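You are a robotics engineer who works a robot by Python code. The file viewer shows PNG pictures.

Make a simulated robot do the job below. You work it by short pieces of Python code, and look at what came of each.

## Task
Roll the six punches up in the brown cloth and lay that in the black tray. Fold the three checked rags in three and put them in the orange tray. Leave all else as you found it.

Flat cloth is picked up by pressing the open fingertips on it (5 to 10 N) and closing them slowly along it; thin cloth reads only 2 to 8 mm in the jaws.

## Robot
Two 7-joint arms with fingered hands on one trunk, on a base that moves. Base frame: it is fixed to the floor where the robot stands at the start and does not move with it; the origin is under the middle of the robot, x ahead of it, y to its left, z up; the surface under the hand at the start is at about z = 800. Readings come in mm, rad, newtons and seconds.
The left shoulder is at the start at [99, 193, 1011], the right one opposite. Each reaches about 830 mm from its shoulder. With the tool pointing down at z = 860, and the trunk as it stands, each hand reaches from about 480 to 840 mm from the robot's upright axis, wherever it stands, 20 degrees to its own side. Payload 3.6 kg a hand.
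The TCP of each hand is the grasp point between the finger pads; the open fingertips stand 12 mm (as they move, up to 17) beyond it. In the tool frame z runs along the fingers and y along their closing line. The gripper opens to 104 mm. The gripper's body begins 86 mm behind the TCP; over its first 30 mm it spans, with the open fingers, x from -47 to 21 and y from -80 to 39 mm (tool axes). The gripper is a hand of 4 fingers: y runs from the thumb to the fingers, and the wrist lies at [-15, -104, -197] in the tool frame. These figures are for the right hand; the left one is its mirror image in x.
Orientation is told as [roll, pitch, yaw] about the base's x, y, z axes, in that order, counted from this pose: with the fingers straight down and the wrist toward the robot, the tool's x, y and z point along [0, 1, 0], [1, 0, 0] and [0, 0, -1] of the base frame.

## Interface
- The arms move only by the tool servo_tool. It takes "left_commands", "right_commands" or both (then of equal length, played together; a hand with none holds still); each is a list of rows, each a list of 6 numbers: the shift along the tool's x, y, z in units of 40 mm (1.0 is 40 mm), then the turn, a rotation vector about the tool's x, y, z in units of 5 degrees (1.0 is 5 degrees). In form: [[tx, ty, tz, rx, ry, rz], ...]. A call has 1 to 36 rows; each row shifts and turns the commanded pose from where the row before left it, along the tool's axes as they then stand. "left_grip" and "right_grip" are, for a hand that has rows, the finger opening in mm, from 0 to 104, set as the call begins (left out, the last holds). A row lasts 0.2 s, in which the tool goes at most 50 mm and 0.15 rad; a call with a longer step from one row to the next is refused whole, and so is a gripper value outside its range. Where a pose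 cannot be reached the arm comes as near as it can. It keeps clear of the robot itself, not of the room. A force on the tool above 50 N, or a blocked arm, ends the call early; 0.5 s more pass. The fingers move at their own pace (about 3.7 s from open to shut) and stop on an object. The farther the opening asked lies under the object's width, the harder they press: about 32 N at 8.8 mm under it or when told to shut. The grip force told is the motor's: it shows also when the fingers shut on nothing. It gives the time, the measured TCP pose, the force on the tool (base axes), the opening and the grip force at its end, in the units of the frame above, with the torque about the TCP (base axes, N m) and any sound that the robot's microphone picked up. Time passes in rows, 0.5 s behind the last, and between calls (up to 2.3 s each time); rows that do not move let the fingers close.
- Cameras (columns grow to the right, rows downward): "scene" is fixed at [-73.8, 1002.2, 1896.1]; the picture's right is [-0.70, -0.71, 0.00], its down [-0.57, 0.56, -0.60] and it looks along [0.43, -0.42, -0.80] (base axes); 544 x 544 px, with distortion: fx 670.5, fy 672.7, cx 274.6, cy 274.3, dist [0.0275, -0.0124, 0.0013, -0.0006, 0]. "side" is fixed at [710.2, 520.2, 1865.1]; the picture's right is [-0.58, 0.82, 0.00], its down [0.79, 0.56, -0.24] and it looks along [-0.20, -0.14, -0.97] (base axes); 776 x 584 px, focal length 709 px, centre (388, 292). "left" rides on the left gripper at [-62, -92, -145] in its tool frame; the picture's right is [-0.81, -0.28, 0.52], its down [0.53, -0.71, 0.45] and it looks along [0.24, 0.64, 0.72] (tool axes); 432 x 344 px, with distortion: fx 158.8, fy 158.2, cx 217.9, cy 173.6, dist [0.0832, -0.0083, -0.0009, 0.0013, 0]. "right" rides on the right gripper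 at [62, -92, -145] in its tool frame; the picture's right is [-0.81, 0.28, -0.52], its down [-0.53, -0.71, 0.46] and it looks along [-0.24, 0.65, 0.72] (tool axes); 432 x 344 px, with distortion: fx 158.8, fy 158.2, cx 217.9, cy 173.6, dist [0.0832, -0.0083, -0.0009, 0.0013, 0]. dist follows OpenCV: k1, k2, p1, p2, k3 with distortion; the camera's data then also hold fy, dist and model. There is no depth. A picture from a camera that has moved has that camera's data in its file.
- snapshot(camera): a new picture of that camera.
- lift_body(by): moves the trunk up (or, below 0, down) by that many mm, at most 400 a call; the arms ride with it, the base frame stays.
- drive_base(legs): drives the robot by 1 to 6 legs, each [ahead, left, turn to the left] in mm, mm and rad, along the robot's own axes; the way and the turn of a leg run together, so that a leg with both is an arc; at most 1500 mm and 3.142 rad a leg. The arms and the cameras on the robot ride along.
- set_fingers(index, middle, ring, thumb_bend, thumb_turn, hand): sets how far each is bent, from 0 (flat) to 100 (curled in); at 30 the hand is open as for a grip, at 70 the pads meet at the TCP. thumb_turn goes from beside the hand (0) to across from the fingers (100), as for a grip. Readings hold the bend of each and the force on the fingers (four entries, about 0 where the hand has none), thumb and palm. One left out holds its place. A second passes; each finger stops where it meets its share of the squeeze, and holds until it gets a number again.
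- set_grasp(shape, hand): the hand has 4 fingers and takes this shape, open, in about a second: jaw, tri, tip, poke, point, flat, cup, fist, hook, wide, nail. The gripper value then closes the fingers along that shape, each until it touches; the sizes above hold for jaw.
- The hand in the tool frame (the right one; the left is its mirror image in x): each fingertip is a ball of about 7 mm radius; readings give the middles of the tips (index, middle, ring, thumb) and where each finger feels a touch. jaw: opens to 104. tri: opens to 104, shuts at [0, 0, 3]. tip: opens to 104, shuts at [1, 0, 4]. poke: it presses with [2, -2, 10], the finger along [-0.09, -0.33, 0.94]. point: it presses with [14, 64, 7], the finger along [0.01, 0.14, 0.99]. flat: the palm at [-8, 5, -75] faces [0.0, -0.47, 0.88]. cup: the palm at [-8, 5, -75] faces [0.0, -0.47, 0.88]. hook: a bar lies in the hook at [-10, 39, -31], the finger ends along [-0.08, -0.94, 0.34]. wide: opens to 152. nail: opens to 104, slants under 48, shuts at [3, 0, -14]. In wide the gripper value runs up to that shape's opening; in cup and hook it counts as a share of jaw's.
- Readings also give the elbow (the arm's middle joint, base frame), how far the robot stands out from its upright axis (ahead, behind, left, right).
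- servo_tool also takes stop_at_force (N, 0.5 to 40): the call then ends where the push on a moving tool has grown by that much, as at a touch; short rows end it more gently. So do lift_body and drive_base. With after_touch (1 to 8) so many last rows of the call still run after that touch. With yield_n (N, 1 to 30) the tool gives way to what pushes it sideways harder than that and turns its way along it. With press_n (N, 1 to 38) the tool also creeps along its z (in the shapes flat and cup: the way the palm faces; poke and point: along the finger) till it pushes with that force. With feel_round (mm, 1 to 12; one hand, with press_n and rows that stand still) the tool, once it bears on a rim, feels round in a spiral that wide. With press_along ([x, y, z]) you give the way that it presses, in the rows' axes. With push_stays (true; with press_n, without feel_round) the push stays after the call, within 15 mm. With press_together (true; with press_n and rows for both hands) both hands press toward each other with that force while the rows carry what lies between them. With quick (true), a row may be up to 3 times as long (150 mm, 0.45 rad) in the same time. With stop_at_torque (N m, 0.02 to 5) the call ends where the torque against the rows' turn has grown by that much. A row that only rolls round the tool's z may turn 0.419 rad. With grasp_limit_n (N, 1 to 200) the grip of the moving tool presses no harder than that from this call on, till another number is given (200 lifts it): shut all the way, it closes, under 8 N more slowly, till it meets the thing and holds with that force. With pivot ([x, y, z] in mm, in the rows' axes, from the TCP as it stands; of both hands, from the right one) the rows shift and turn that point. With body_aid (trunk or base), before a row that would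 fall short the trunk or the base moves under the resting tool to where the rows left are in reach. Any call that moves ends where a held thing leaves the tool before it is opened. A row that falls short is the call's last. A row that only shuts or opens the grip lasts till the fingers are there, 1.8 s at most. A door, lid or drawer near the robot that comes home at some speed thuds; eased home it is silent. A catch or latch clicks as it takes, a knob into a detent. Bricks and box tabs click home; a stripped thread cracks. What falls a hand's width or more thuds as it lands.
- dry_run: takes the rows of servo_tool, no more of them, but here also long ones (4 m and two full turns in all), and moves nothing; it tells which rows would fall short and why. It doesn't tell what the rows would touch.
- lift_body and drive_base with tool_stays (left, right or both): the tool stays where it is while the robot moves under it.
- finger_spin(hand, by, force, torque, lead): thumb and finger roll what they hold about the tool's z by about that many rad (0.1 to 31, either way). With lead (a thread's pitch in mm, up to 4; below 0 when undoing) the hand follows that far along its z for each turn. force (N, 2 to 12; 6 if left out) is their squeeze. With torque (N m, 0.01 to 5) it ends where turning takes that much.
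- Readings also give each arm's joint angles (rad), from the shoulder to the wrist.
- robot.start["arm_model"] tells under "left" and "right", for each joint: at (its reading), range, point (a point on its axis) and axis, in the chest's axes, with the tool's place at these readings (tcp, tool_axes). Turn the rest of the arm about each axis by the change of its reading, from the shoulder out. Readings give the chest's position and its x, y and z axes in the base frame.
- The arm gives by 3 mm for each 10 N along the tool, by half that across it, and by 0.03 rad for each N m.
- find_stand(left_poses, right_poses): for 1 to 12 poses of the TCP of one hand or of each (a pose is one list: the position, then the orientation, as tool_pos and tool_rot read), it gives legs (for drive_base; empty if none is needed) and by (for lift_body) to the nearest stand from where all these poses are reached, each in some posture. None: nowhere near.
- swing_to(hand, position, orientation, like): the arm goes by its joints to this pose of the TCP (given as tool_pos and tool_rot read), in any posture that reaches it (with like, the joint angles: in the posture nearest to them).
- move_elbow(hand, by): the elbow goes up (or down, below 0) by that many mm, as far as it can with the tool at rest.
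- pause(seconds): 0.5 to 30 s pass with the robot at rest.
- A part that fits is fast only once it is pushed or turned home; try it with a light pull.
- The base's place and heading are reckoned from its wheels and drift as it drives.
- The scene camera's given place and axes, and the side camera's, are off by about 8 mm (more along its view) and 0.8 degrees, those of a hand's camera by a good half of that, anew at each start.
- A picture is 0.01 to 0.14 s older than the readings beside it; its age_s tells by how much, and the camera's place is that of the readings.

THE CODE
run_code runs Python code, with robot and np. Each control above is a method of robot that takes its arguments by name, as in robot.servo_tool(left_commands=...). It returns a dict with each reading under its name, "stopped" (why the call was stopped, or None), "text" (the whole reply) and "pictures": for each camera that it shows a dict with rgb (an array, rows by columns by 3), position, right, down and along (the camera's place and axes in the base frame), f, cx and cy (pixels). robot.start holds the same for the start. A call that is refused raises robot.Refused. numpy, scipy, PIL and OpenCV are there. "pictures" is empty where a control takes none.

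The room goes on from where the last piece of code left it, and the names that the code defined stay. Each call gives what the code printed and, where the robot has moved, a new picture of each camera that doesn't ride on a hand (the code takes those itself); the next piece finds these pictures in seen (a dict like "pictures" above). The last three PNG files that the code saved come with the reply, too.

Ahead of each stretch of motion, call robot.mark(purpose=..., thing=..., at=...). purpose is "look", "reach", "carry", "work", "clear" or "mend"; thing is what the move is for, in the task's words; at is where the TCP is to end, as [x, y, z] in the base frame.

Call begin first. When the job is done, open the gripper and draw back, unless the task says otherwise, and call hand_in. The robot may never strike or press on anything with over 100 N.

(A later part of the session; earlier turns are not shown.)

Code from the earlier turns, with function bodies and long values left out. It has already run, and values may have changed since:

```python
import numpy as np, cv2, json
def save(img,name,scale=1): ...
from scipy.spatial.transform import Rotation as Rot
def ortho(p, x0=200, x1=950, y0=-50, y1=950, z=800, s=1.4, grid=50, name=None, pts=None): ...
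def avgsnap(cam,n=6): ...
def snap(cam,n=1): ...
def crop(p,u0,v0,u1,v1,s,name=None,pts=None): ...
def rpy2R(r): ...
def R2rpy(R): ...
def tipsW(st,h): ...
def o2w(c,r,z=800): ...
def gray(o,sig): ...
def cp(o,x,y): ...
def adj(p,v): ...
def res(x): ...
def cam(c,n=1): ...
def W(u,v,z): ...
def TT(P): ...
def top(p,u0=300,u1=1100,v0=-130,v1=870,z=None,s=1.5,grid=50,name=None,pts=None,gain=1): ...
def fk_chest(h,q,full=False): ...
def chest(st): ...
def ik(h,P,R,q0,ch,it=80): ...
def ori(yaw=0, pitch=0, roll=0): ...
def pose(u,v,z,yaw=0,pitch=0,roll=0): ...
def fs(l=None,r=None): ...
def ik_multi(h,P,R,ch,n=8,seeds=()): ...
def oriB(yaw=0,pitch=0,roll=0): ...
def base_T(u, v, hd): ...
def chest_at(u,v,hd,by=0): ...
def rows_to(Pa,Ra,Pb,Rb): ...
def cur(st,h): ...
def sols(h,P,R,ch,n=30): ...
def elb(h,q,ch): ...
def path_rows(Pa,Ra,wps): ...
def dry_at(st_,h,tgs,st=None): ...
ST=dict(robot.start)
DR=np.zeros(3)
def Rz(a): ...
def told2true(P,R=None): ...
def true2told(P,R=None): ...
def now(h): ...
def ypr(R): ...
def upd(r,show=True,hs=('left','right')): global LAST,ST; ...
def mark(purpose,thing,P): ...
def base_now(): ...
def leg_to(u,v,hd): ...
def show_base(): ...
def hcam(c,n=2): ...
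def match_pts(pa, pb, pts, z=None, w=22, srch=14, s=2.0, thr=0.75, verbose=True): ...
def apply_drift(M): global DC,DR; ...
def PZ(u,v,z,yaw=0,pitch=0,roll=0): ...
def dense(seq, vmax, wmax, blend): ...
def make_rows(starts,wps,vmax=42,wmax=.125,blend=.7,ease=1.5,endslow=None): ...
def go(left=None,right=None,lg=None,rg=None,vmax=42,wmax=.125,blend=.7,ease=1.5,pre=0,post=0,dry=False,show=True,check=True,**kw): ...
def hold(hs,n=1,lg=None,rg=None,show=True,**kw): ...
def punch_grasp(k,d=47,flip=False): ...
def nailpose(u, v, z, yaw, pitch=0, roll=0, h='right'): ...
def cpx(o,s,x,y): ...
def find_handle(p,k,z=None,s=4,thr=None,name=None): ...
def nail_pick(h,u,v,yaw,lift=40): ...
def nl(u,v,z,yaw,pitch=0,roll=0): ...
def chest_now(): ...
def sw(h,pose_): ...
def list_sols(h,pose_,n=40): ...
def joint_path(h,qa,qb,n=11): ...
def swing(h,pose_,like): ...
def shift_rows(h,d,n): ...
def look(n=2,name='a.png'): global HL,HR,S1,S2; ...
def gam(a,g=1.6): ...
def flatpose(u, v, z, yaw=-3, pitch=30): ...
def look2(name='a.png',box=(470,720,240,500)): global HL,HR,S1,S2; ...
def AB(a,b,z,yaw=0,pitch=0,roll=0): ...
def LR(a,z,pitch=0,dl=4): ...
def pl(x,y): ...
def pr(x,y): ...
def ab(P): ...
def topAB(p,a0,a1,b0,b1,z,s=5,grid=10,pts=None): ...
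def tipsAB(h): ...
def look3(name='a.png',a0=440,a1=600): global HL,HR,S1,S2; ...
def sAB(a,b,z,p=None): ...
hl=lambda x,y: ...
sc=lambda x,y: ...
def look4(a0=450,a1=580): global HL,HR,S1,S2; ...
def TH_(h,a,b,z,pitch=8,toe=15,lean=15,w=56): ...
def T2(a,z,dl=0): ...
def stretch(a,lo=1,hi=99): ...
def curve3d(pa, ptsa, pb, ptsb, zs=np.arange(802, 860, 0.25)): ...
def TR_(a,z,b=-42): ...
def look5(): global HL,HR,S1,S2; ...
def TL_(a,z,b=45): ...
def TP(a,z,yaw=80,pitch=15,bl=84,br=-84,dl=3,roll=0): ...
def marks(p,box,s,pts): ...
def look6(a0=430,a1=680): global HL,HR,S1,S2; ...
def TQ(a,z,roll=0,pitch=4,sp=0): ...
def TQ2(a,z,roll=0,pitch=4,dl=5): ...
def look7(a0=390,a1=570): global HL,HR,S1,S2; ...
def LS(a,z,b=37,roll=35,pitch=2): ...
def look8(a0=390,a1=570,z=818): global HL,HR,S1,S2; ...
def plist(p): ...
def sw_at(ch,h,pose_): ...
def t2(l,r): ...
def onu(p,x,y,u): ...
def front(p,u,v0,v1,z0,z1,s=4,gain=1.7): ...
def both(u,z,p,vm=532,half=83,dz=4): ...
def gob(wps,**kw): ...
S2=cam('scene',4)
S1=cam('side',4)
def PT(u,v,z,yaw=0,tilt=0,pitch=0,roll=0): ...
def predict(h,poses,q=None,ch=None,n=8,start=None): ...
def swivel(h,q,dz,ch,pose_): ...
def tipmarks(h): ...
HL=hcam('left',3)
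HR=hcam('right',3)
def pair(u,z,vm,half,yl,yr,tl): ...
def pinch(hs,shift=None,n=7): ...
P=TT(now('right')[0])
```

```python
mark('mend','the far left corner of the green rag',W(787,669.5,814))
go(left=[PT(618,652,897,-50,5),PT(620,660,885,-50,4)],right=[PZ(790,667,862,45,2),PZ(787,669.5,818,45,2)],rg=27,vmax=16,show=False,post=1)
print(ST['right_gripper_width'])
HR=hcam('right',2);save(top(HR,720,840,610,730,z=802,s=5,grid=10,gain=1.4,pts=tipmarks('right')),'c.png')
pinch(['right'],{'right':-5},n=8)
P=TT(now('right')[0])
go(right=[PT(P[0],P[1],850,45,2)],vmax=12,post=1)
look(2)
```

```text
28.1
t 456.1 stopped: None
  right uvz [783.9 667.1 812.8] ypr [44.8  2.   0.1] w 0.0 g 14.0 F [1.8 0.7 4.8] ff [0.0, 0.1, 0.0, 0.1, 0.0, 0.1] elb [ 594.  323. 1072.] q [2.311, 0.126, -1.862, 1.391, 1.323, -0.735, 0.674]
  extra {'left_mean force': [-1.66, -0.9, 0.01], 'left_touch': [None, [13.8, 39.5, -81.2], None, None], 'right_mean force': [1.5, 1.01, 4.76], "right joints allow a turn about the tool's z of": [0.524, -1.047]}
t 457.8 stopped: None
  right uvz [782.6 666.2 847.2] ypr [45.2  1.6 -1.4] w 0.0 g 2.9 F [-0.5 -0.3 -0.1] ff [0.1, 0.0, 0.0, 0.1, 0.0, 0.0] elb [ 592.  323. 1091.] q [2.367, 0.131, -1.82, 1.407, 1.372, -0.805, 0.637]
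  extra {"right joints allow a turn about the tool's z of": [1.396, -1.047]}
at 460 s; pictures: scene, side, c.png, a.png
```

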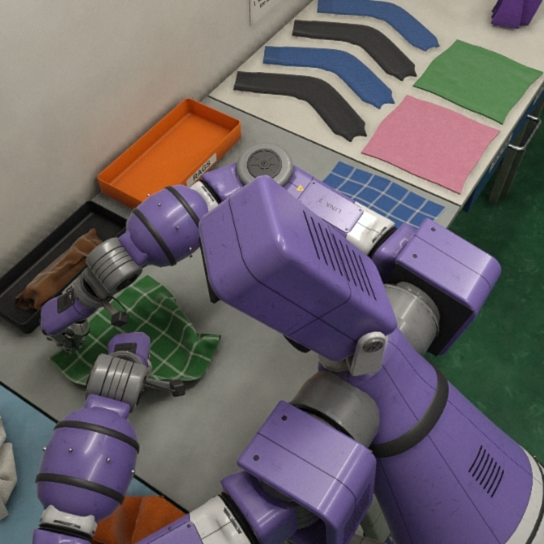

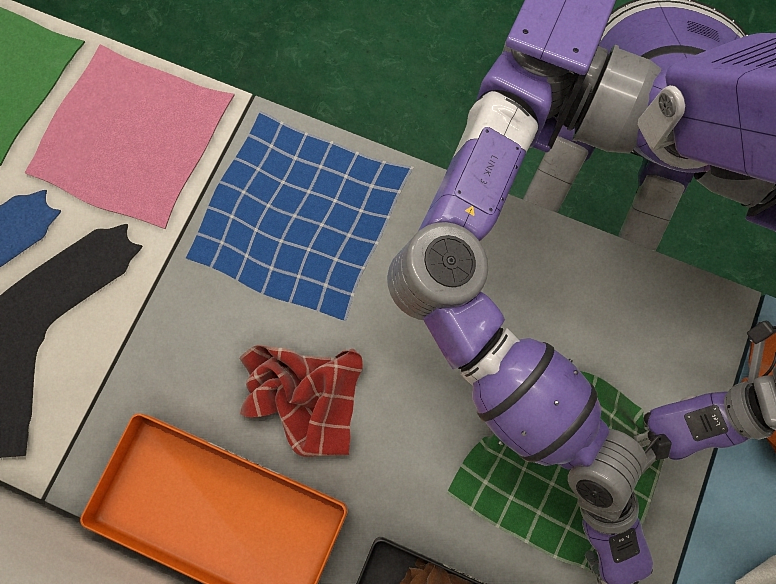

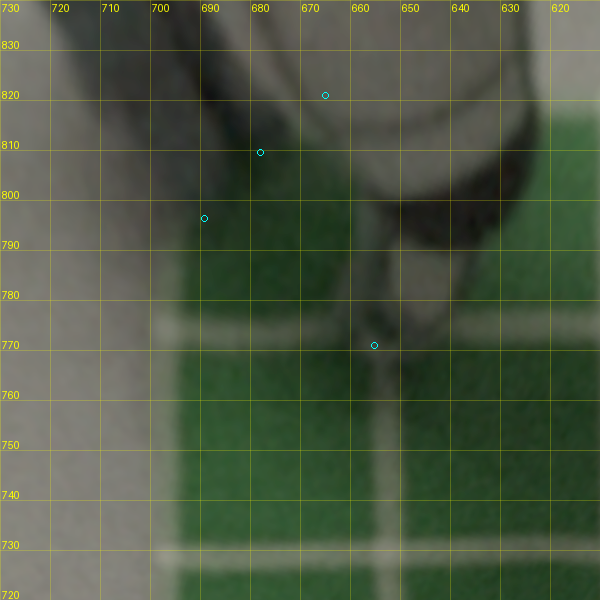

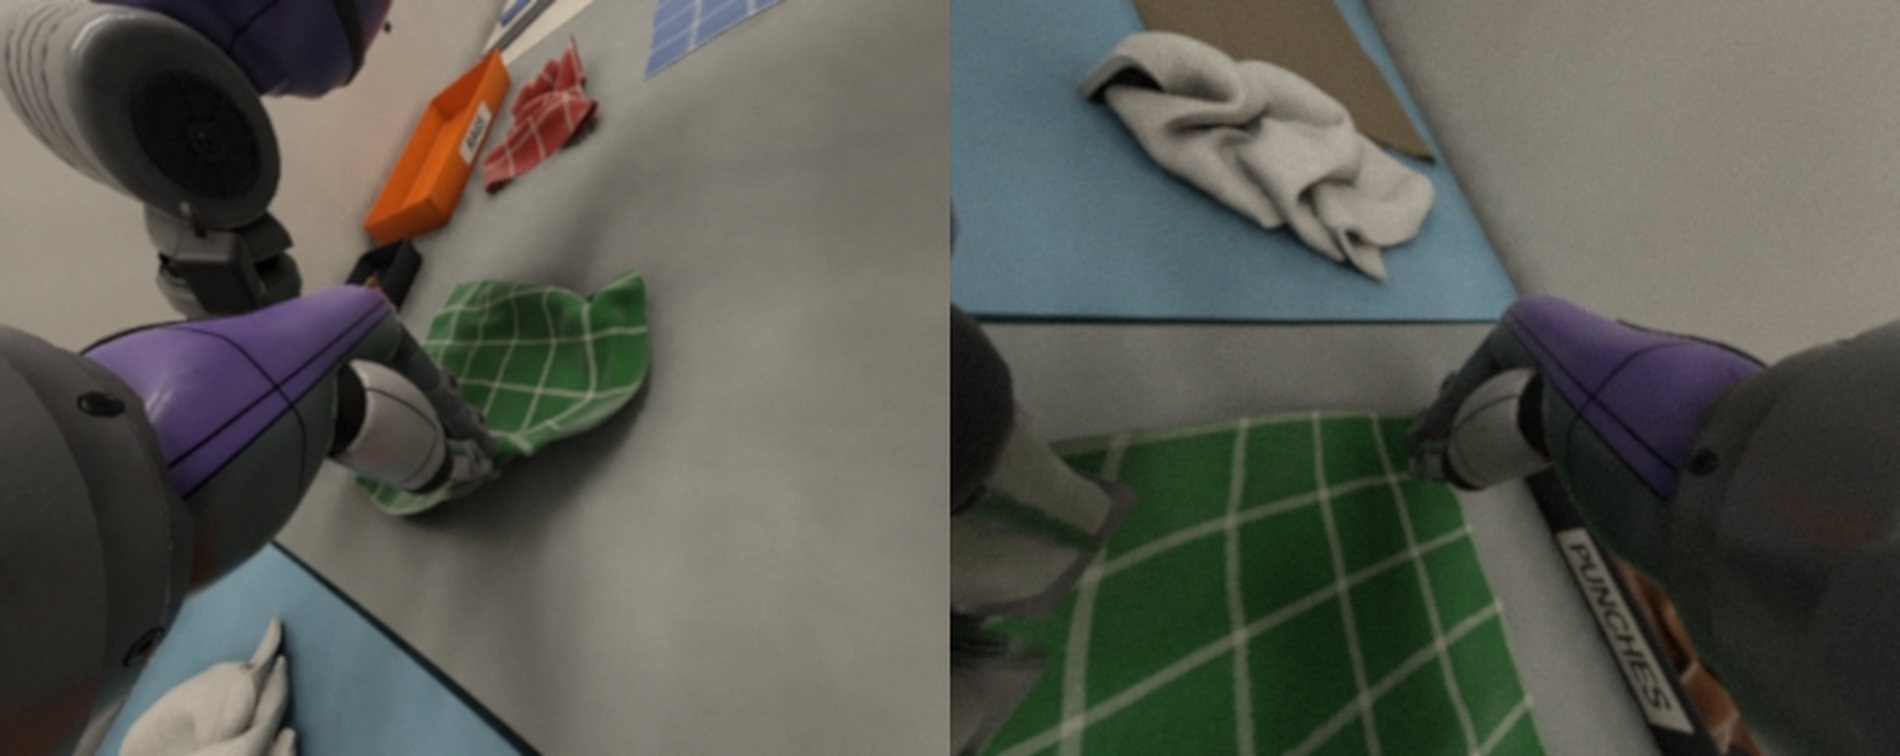

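```python
look(4)
save(np.hstack([top(S2,540,880,400,760,z=803,s=2.6,grid=20,gain=1.3),top(HR,540,880,400,760,z=803,s=2.6,grid=20,gain=1.3)]),'b.png')
save(np.hstack([gam(crop(HL,150,100,310,250,5),1.4),top(S1,540,880,400,760,z=803,s=750/340,grid=20,gain=1.3)[:749].repeat(1,0)[np.r_[0:749,748]]]),'a.png')
print(ST['right_wrist_torque'],ST['right_fingertips'])
```

```text
[0.03, -0.04, -0.02] [[6.3, 3.9, 5.1], [-10.7, 3.2, 3.7], [-27.2, 3.1, 0.9], [-1.6, -5.2, 3.4]]
at 468 s; pictures: b.png, a.png
```

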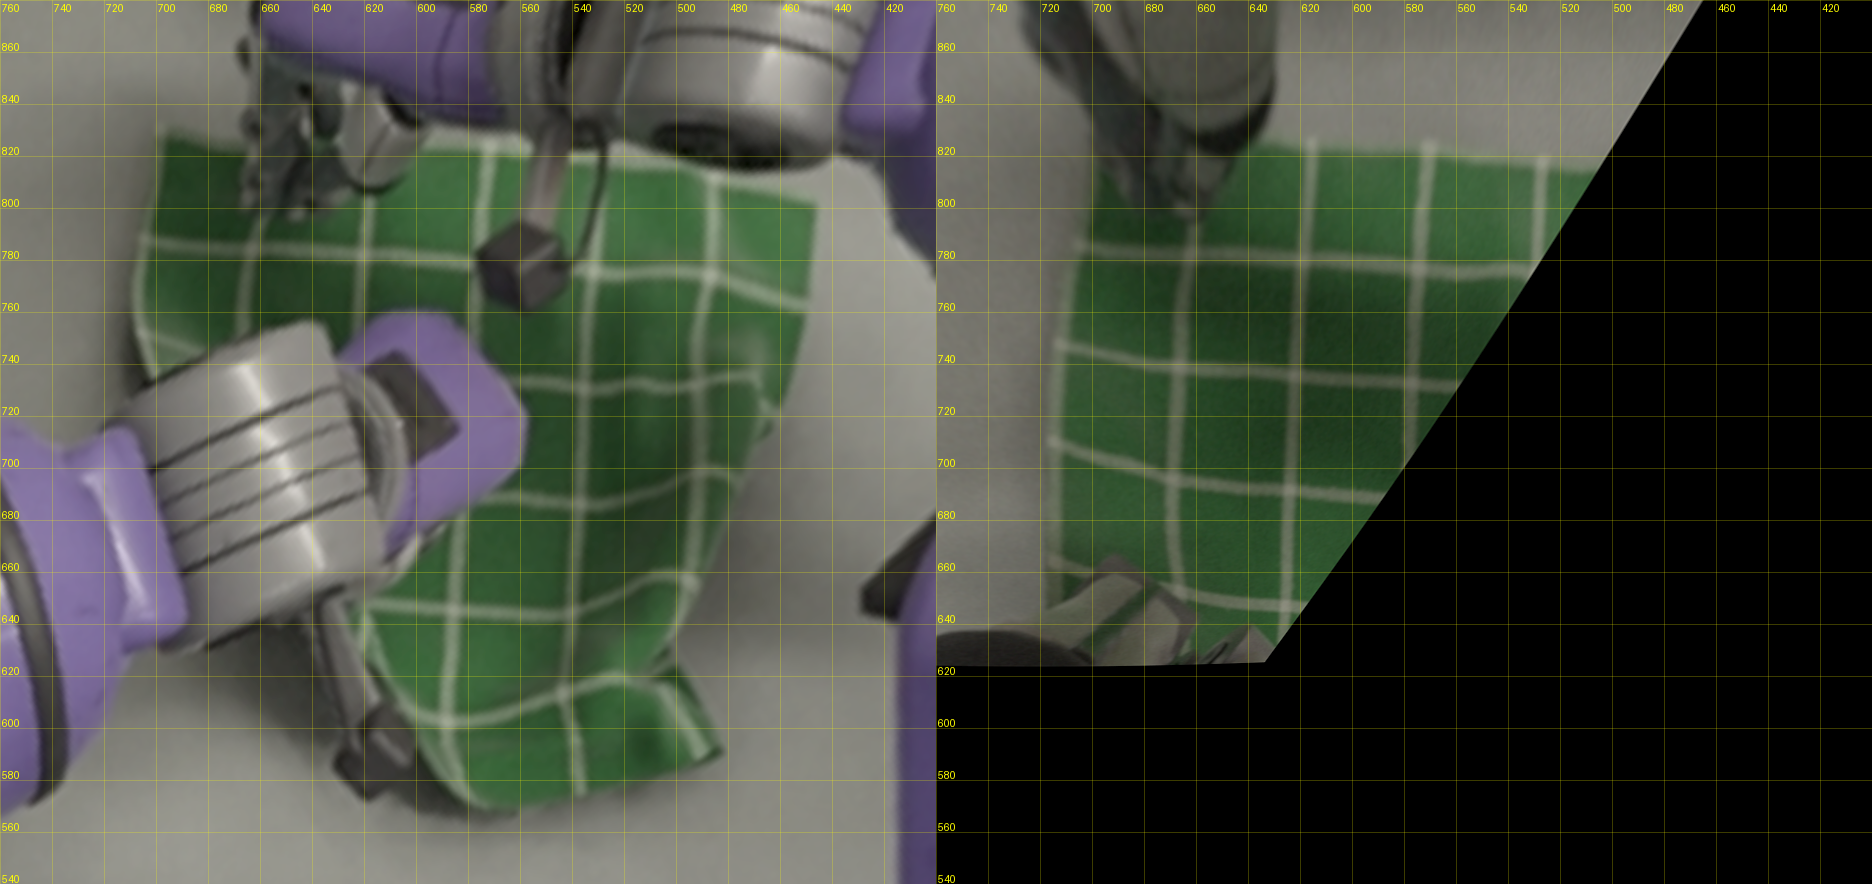

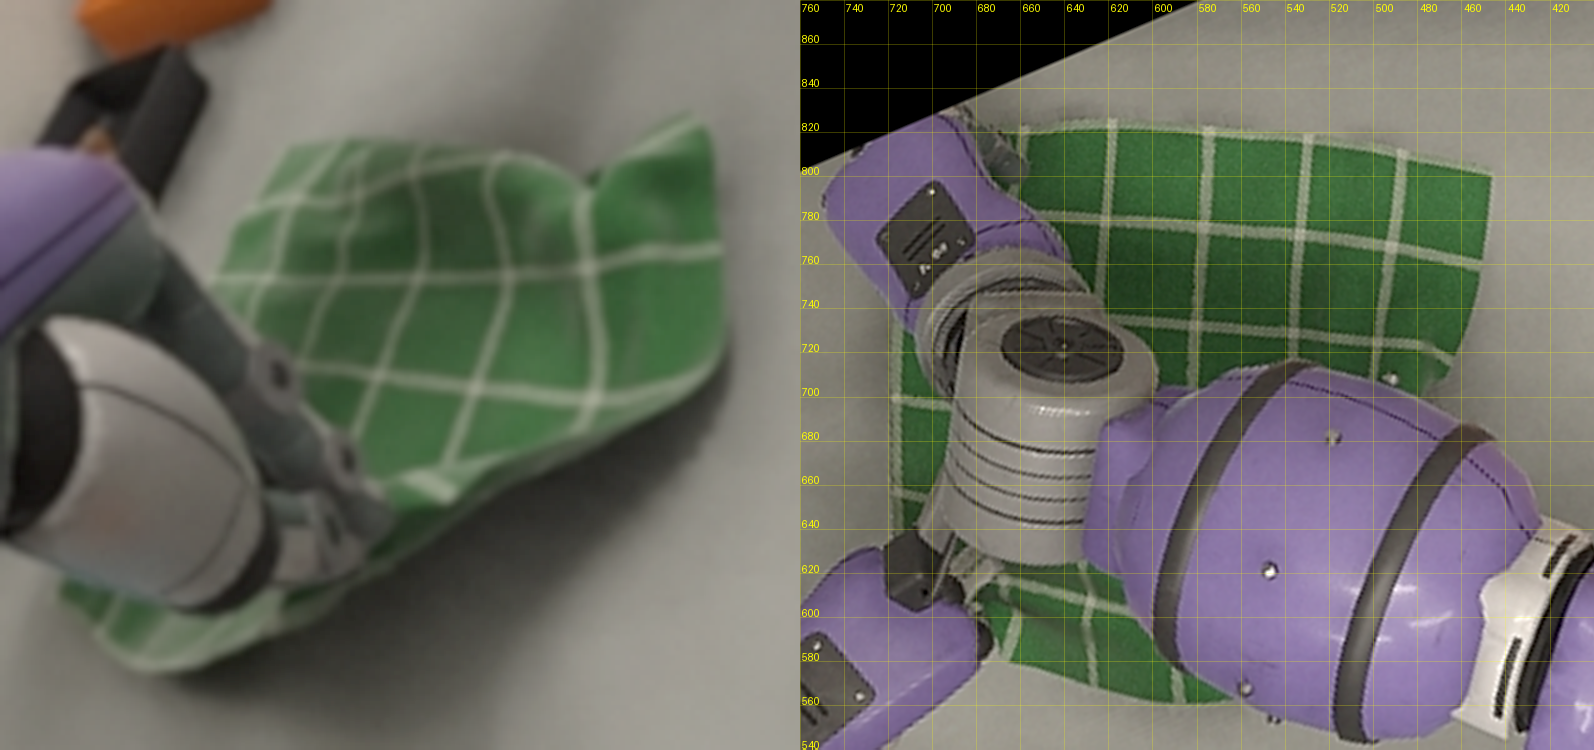

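```python
mark('clear','the near left corner of the green rag',W(590,683,822))
Lw=[PT(606,672,862,-54,3),PT(591,682,836,-58,2),PT(590,683,820,-58,1.5)]
Rw=[PZ(800,630,875,38,2),PZ(775,530,895,15,2),PZ(745,450,895,0,2)]
go(left=Lw,right=Rw,vmax=30,rg=36)
hold(['left'],2,lg=36,show=False)
go(left=[PT(592,685,850,-58,1.5),PZ(690,720,895,-15,2),PZ(745,725,895,-4,2)],vmax=34)
look(3)
save(np.hstack([top(S1,530,880,400,760,z=803,s=2.6,grid=20,gain=1.3),top(HR,530,880,400,760,z=803,s=2.6,grid=20,gain=1.3)]),'b.png')
```

```text
t 470.6 stopped: None
  left uvz [590.5 683.4 819.1] ypr [-58.2   0.8   1.3] w 0.0 g 14.1 F [-0.8 -0.3  0.2] ff [0.0, 0.0, 0.0, 0.0, 0.0, 0.0] elb [ 378. 1018. 1024.] q [1.948, 1.347, -1.422, 2.416, 1.405, -0.894, 0.065]
  right uvz [745.  450.2 895.4] ypr [-0.2  1.9 -0.4] w 37.4 g 0.1 F [-0.2 -0.1 -0.1] ff [0.0, 0.1, 0.0, 0.1, 0.0, 0.0] elb [ 530.  173. 1146.] q [2.625, 0.632, -1.929, 2.021, 1.148, -1.229, 1.501]
  extra {"left joints allow a turn about the tool's z of": [3.491, -0.175], "right joints allow a turn about the tool's z of": [2.094, -3.665]}
t 474.5 stopped: None
  left uvz [745.2 725.6 895.1] ypr [-3.8  1.8  0.2] w 35.1 g 0.0 F [-1.3 -0.1  0.3] ff [0.0, 0.0, 0.0, 0.0, 0.1, 0.0] elb [ 465.  975. 1039.] q [2.128, 1.042, -1.339, 2.068, 1.07, -1.349, 0.976]
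  extra {"left joints allow a turn about the tool's z of": [3.491, -2.618]}
at 475 s; pictures: scene, side, a.png, b.png
```

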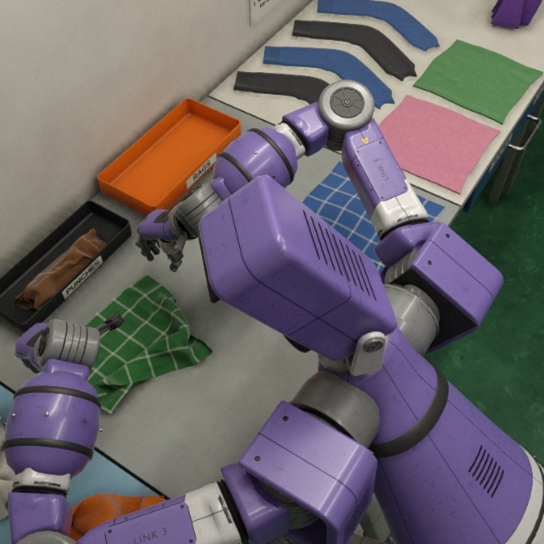

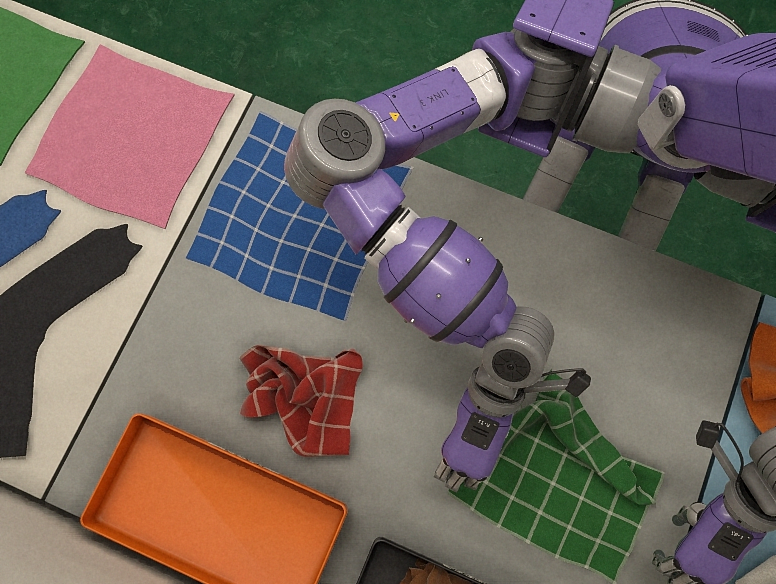

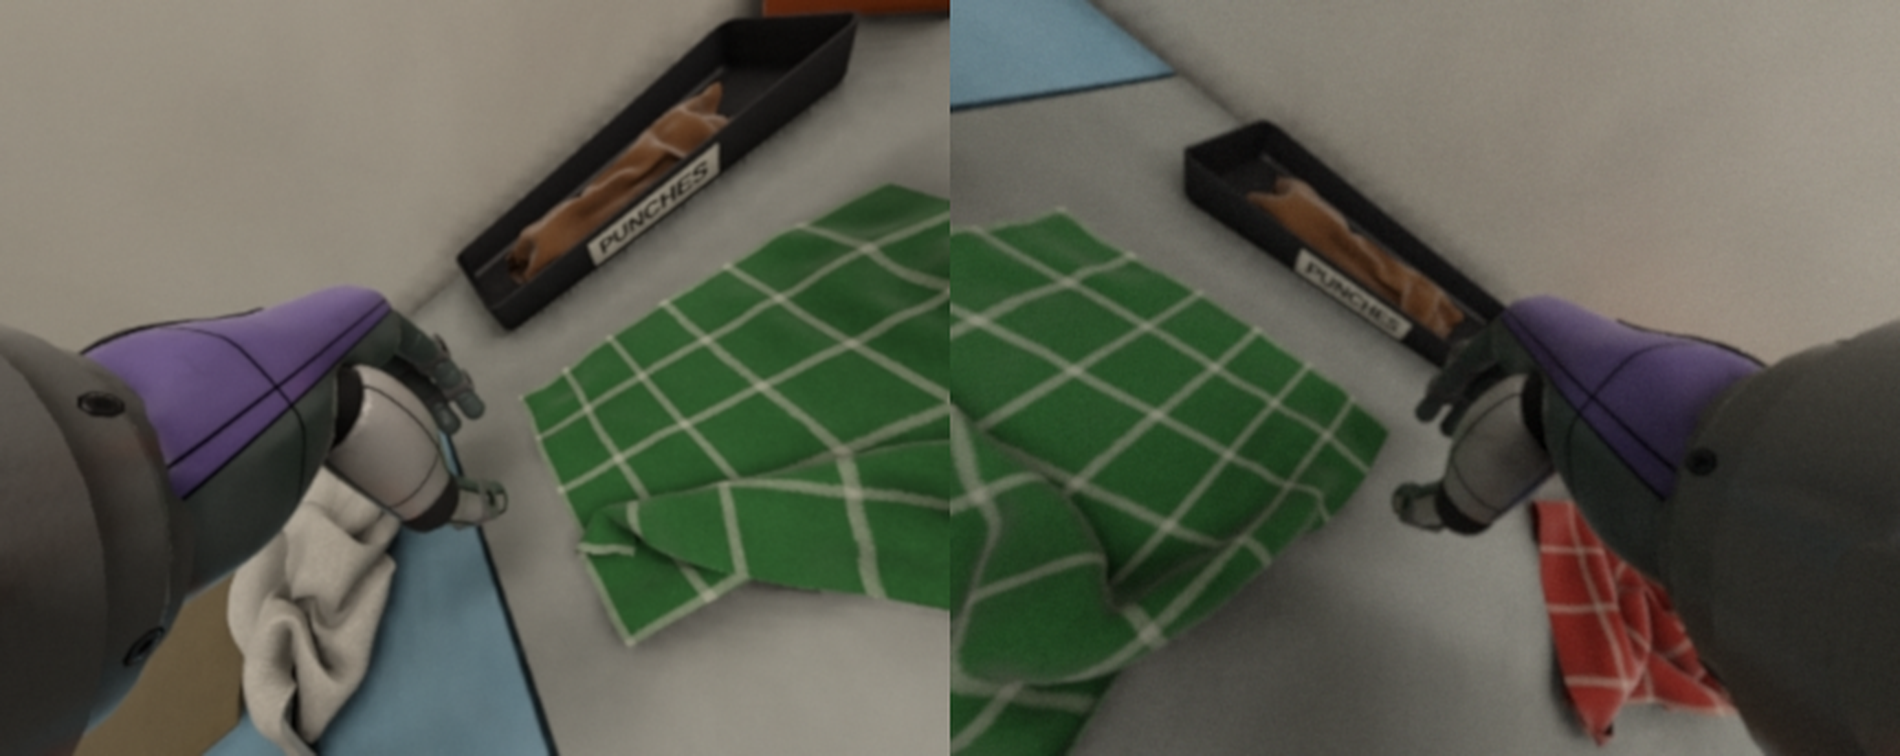

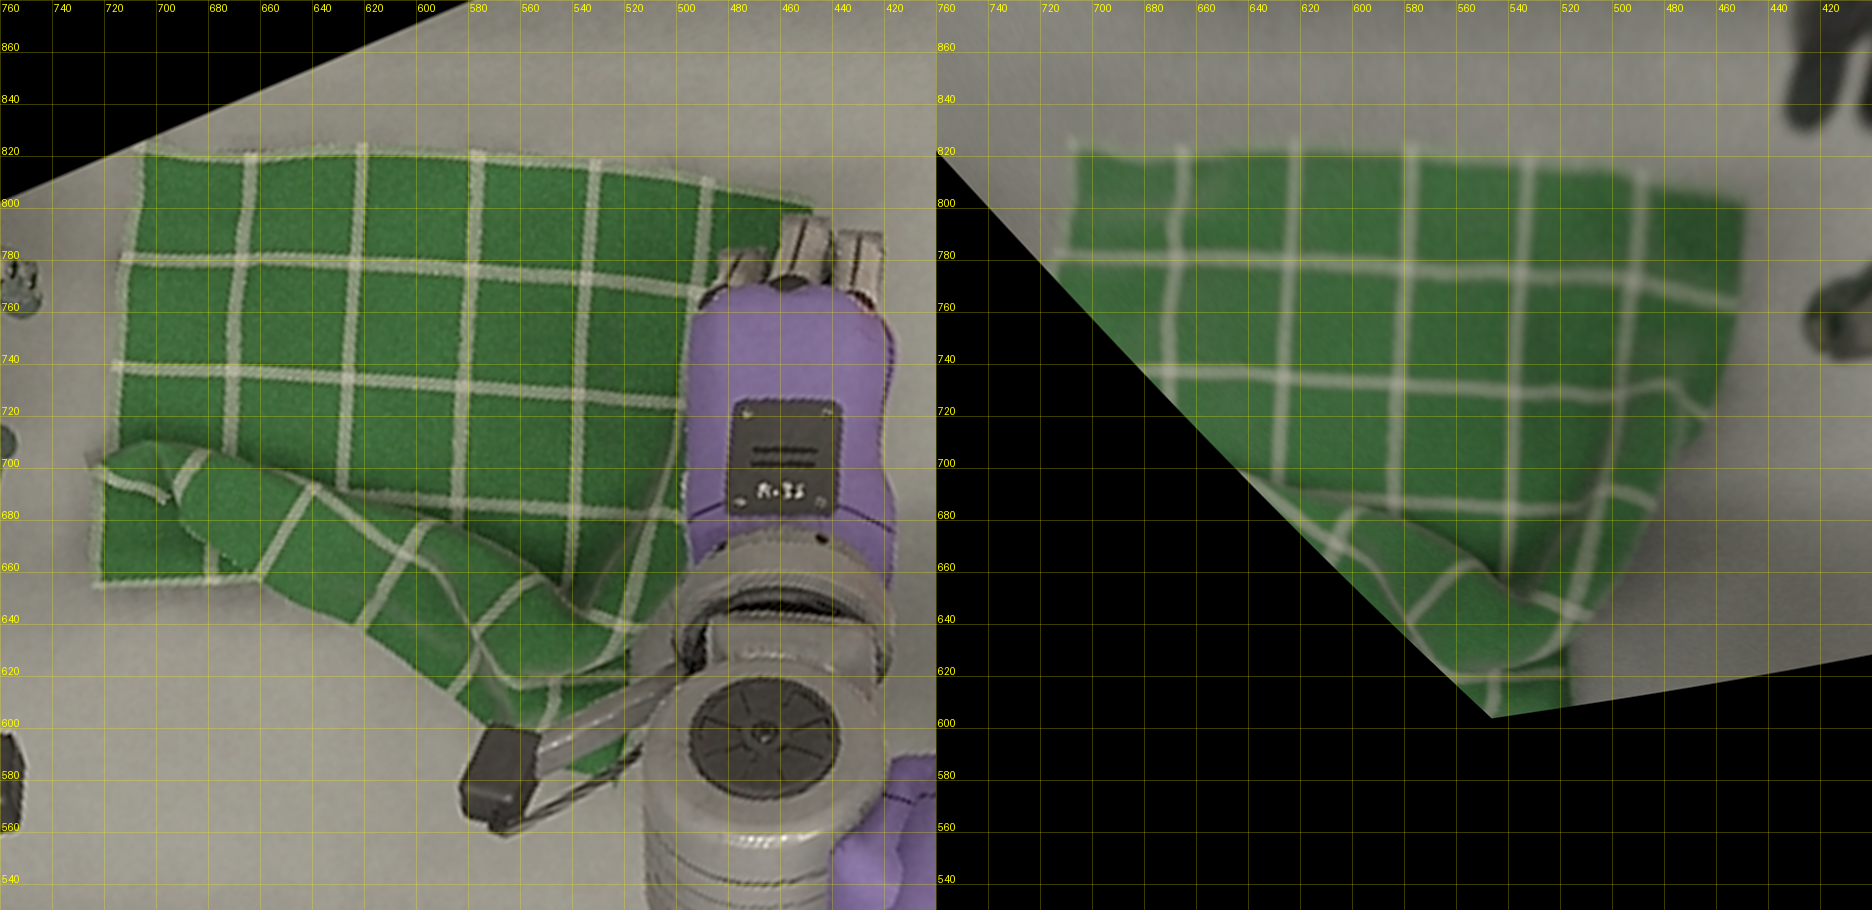

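```python
def tips_at(h,pose_,w):
    sg=-1 if h=='left' else 1;y=w/2+7.5
    T=np.array([[5.5*sg,y,4],[-11.5*sg,y,5],[-28*sg,y,1],[0,-y,3]]);return [TT(x)[:2] for x in pose_[0]+T@pose_[1].T]
gl=PZ(738.5,692,814,-4,1.2);gr=PZ(725.5,491,814,-6,1.2)
save(np.hstack([top(HL,670,800,630,750,z=802,s=5,grid=10,gain=1.3,pts=tips_at('left',gl,34)),top(S1,670,800,630,750,z=802,s=5,grid=10,gain=1.3,pts=tips_at('left',gl,34)),top(HR,670,800,440,560,z=802,s=5,grid=10,gain=1.3,pts=tips_at('right',gr,34))]),'a.png')
```

```text
at 475 s; pictures: a.png
```

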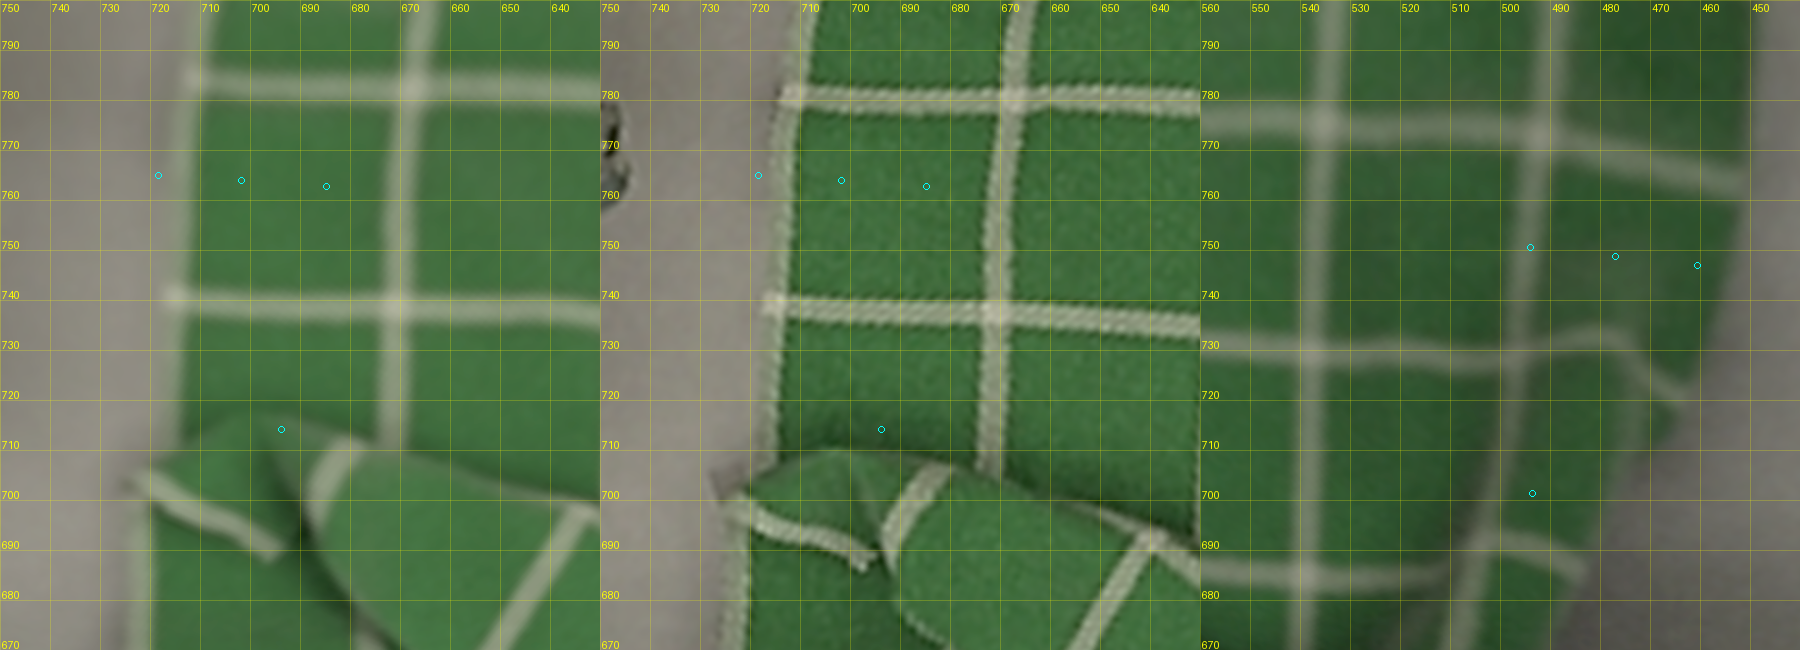

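```python
mark('reach','the green checked rag, a third in from its far edge',W(738.5,692,814))
go(left=[PZ(752,695,850,-4,1.2),PZ(752,691.5,819,-4,1.2),PZ(738.5,692,817.5,-4,1.2)],right=[PZ(728,485,855,-6,1.2),PZ(725,490,828,-6,1.2),PZ(725,490,817.5,-6,1.2)],lg=34,rg=34,vmax=20,blend=.4,post=1)
def tq(h): return now(h)[1].T@Rz(DR[2])@np.array(ST[h+'_wrist_torque'])
T0={h:tq(h) for h in('left','right')};F0={h:ST[h+'_wrist_force'][2] for h in('left','right')}
def split(hs=('left','right')):
    for h in hs:
        t=(tq(h)-T0[h])*1000;F=ST[h+'_wrist_force'][2]-F0[h];print(h,'F',round(F,1),'centre of load (tool x,y)',round(t[1]/F,1),round(-t[0]/F,1),'tips',ST[h+'_fingertips'],ST[h+'_finger forces'])
hold(['left','right'],6,press_n=8)
split()
look(2)
```

```text
t 476.4 stopped: None
  left uvz [738.2 691.6 817.5] ypr [-4.4  1.3  0. ] w 33.8 g 0.0 F [-0.9 -0.2  0.2] ff [0.1, 0.0, 0.1, 0.0, 0.1, 0.1] elb [ 479.  961. 1008.] q [1.997, 0.972, -1.443, 2.1, 0.864, -1.274, 1.127]
  right uvz [725.3 490.4 817. ] ypr [-5.9  0.9  0.1] w 33.4 g 0.1 F [-0.4 -0.2 -0.1] ff [0.1, 0.0, 0.0, 0.0, 0.0, 0.1] elb [ 566.  220. 1113.] q [2.473, 0.463, -1.99, 2.023, 0.988, -1.295, 1.819]
  extra {"left joints allow a turn about the tool's z of": [3.665, -2.094], "right joints allow a turn about the tool's z of": [1.745, -1.047]}
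t 477.8 stopped: None
  left uvz [738.1 691.  813. ] ypr [-4.4  1.2  0. ] w 34.4 g 0.0 F [-1.5 -0.1  7.2] ff [0.1, 0.0, 0.0, 0.0, 0.1, 0.0] elb [ 480.  961. 1006.] q [1.986, 0.967, -1.445, 2.093, 0.855, -1.269, 1.127]
  right uvz [725.6 490.8 813. ] ypr [-5.9  0.9  0.2] w 34.4 g 0.0 F [-1.  -0.8  7.8] ff [0.0, 0.0, 0.1, 0.1, 0.5, 0.1] elb [ 567.  220. 1109.] q [2.461, 0.461, -1.99, 2.018, 0.976, -1.292, 1.819]
  extra {'left_mean force': [-1.21, -0.67, 5.55], 'right_mean force': [-0.55, -0.61, 5.63], 'right_touch': [None, None, None, [2.5, -27.5, 12.6]], "left joints allow a turn about the tool's z of": [3.665, -2.094], "right joints allow a turn about the tool's z of": [1.745, -1.047]}
left F 7.0 centre of load (tool x,y) 12.2 -28.8 tips [[-6.0, 23.9, 4.5], [11.6, 24.6, 4.0], [27.2, 24.1, -0.5], [1.2, -25.4, 2.8]] [0.1, 0.0, 0.0, 0.0, 0.1, 0.0]
right F 7.9 centre of load (tool x,y) -2.4 -28.2 tips [[5.7, 23.7, 4.2], [-10.5, 23.5, 4.1], [-27.5, 25.5, 0.0], [1.0, -24.8, 3.4]] [0.0, 0.0, 0.1, 0.1, 0.5, 0.1]
at 478 s; pictures: scene, side, a.png
```

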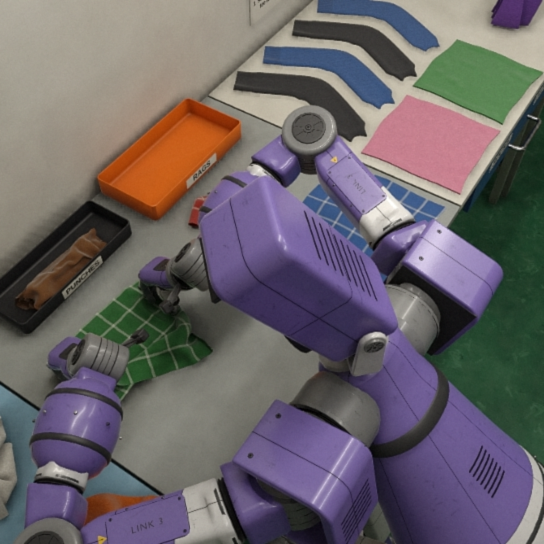

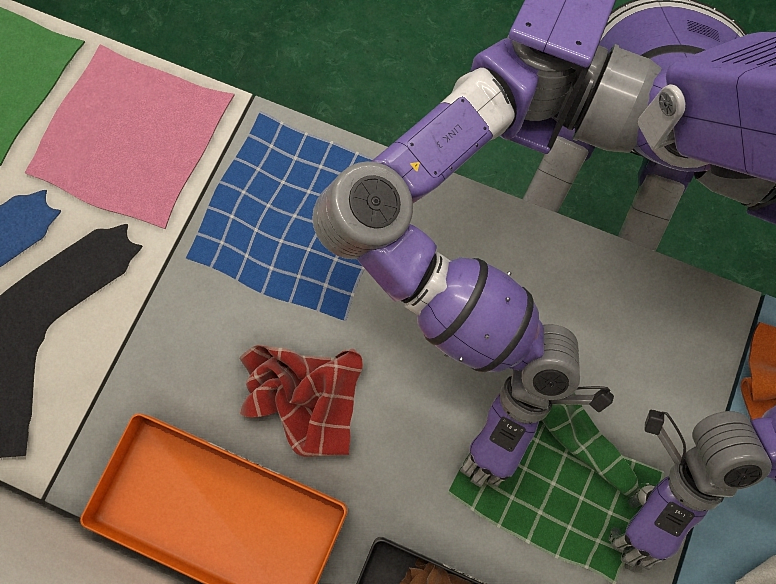

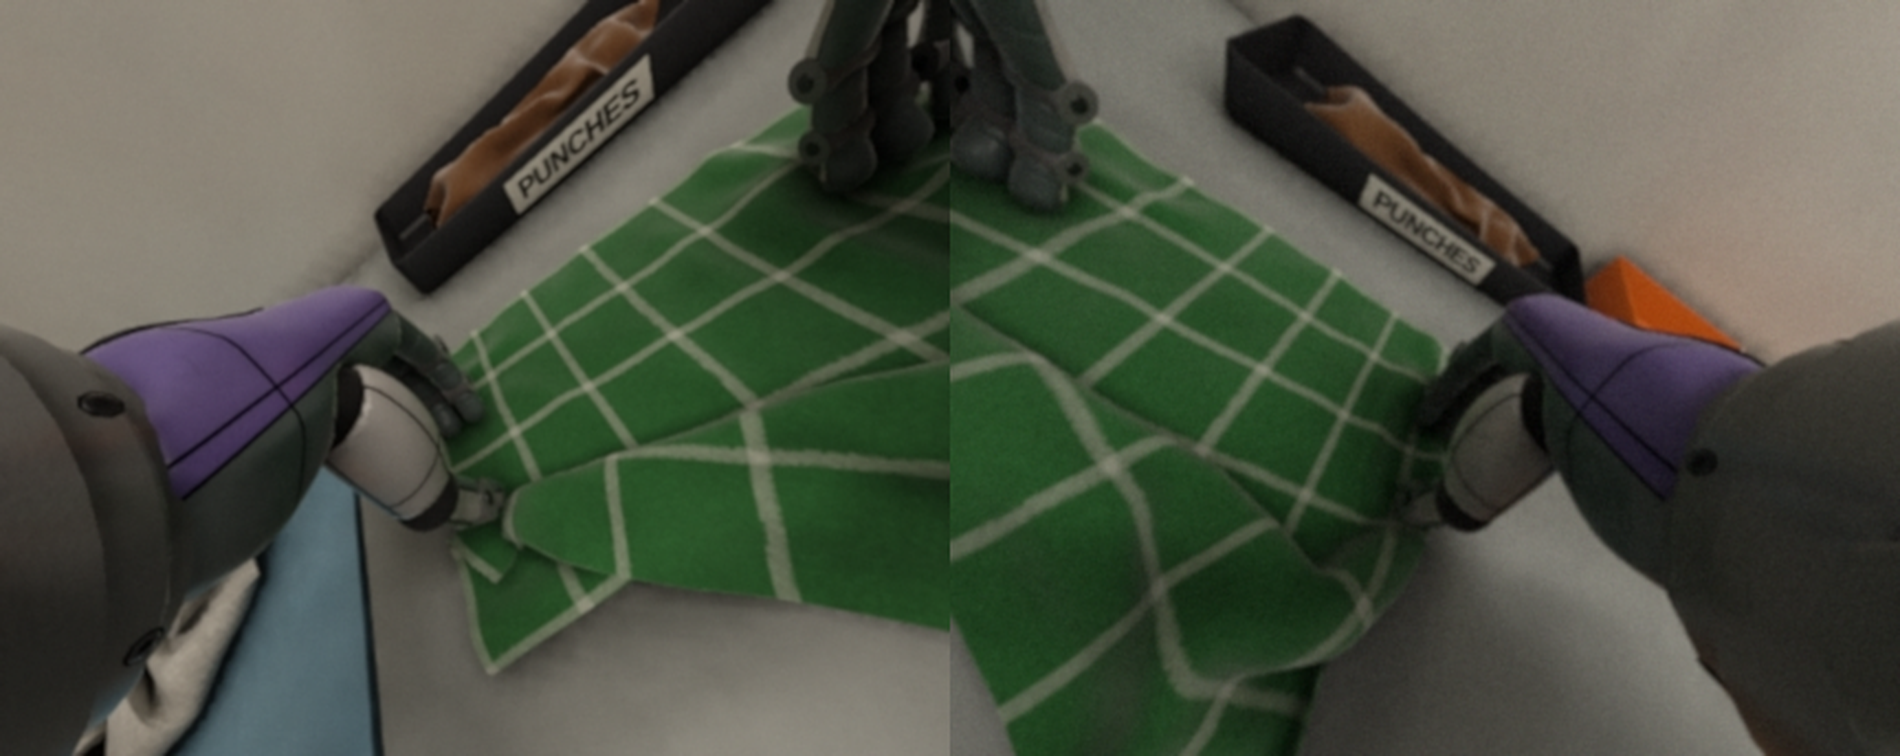

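```python
def pitch_rows(h,deg,n=2):
    R=now(h)[1];y=ypr(R);R2=ori(y[0],y[1]+deg,y[2]);return [[0,0,0]+[float(x) for x in Rot.from_matrix(R.T@R2).as_rotvec()/n/np.radians(5)]]*n
upd(robot.servo_tool(left_commands=pitch_rows('left',-3.2)+[[0.]*6]*2,right_commands=pitch_rows('right',-3)+[[0.]*6]*2,press_n=8))
split()
```

```text
t 479.1 stopped: None
  left uvz [739.1 691.1 813.3] ypr [-4.4 -1.1 -0.1] w 33.4 g 0.1 F [-1.2 -0.   8.5] ff [0.1, 0.0, 0.1, 0.0, 0.1, 0.1] elb [ 483.  957. 1007.] q [1.997, 0.951, -1.438, 2.058, 0.909, -1.283, 1.096]
  right uvz [726.7 490.7 813.5] ypr [-5.8 -1.2  0.3] w 34.0 g 0.1 F [ 0.3 -0.3  7.8] ff [0.1, 0.0, 0.0, 0.0, 0.1, 0.0] elb [ 566.  219. 1109.] q [2.459, 0.466, -1.977, 1.988, 1.025, -1.274, 1.775]
  extra {'left_mean force': [-0.49, -0.35, 8.06], 'right_mean force': [0.38, -0.25, 8.03], "left joints allow a turn about the tool's z of": [3.491, -2.443], "right joints allow a turn about the tool's z of": [2.094, -3.84]}
left F 8.3 centre of load (tool x,y) -0.2 30.3 tips [[-6.0, 23.9, 4.5], [11.6, 24.6, 4.0], [27.2, 24.1, -0.5], [-0.5, -25.2, 3.3]] [0.1, 0.0, 0.1, 0.0, 0.1, 0.1]
right F 7.9 centre of load (tool x,y) 0.5 20.4 tips [[6.0, 23.2, 3.9], [-11.2, 23.3, 4.5], [-27.5, 25.5, 0.0], [1.0, -24.8, 3.4]] [0.1, 0.0, 0.0, 0.0, 0.1, 0.0]
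at 479 s; pictures: scene, side
```

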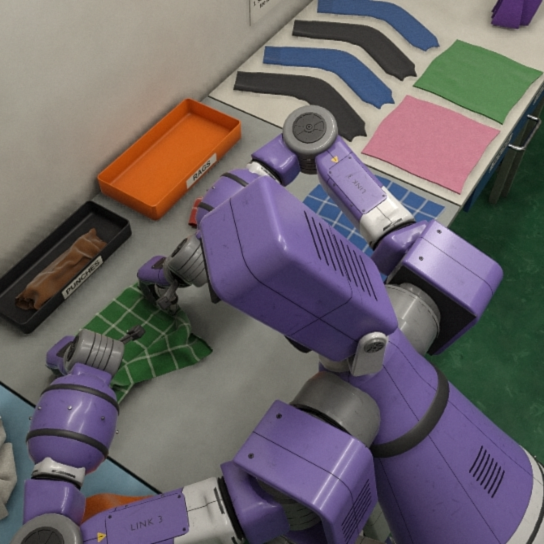

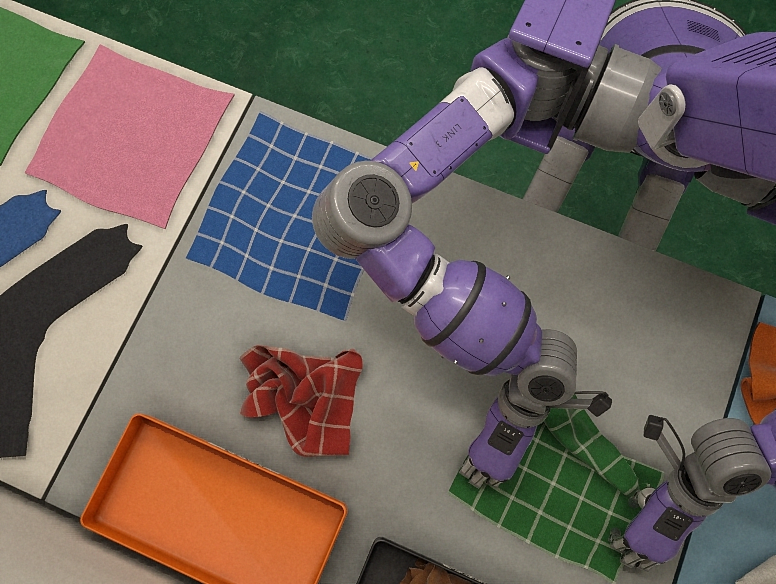

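```python
upd(robot.servo_tool(left_commands=pitch_rows('left',1.3,1)+[[0.]*6]*9,right_commands=pitch_rows('right',1.1,1)+[[0.]*6]*9,press_n=7,left_grip=0,right_grip=0,grasp_limit_n=14))
split()
HL=hcam('left',2);HR=hcam('right',2);save(gam(np.hstack([HL['rgb'],HR['rgb']]),1.4),'b.png',2.2)
mark('carry','the green checked rag',W(745,692,1020))
go(left=[PZ(739,692,850,-4,0)],right=[PZ(727,490,850,-5,0)],vmax=12,post=1)
look(2)
```

```text
t 481.6 stopped: None
  left uvz [737.8 689.9 812.9] ypr [-4.4 -0.5 -0.3] w 0.0 g 13.8 F [-2.7 -2.   7. ] ff [0.0, 0.0, 0.1, 0.0, 0.0, 0.0] elb [ 483.  958. 1007.] q [1.99, 0.956, -1.438, 2.072, 0.895, -1.278, 1.108]
  right uvz [725.6 490.6 813.7] ypr [-5.8 -0.7  0.1] w 0.0 g 14.0 F [0.4 0.3 6.8] ff [0.1, 0.1, 0.1, 0.0, 0.0, 0.1] elb [ 567.  220. 1109.] q [2.459, 0.464, -1.979, 1.997, 1.014, -1.283, 1.782]
  extra {'left_mean force': [-0.74, -1.16, 6.82], 'right_mean force': [0.35, -0.13, 7.39], "left joints allow a turn about the tool's z of": [3.665, -2.094], "right joints allow a turn about the tool's z of": [1.745, -1.047]}
left F 6.8 centre of load (tool x,y) -1.7 1.3 tips [[-4.5, 3.6, 4.6], [11.1, 2.0, 3.4], [28.6, -0.2, 1.0], [0.7, -7.5, 2.8]] [0.0, 0.0, 0.1, 0.0, 0.0, 0.0]
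right F 6.9 centre of load (tool x,y) -5.8 -15.1 tips [[6.0, 2.8, 4.1], [-11.1, 2.2, 3.8], [-26.4, 0.4, 0.3], [0.7, -10.1, 3.8]] [0.1, 0.1, 0.1, 0.0, 0.0, 0.1]
t 483.4 stopped: None
  left uvz [739.5 693.3 846.5] ypr [-3.8 -0.4  0.1] w 0.0 g 3.1 F [-1.  -0.5  0.3] ff [0.0, 0.0, 0.1, 0.0, 0.0, 0.1] elb [ 484.  959. 1019.] q [2.046, 0.958, -1.391, 2.079, 0.967, -1.346, 1.082]
  right uvz [727.  489.3 846.8] ypr [-5.3 -0.1  0. ] w 0.0 g 14.3 F [-0.1 -0.1  0.2] ff [0.0, 0.1, 0.0, 0.0, 0.1, 0.0] elb [ 559.  213. 1124.] q [2.512, 0.487, -1.929, 2.012, 1.077, -1.316, 1.731]
  extra {"left joints allow a turn about the tool's z of": [3.665, -2.443], "right joints allow a turn about the tool's z of": [2.094, -3.84]}
at 484 s; pictures: scene, side, b.png, a.png
```

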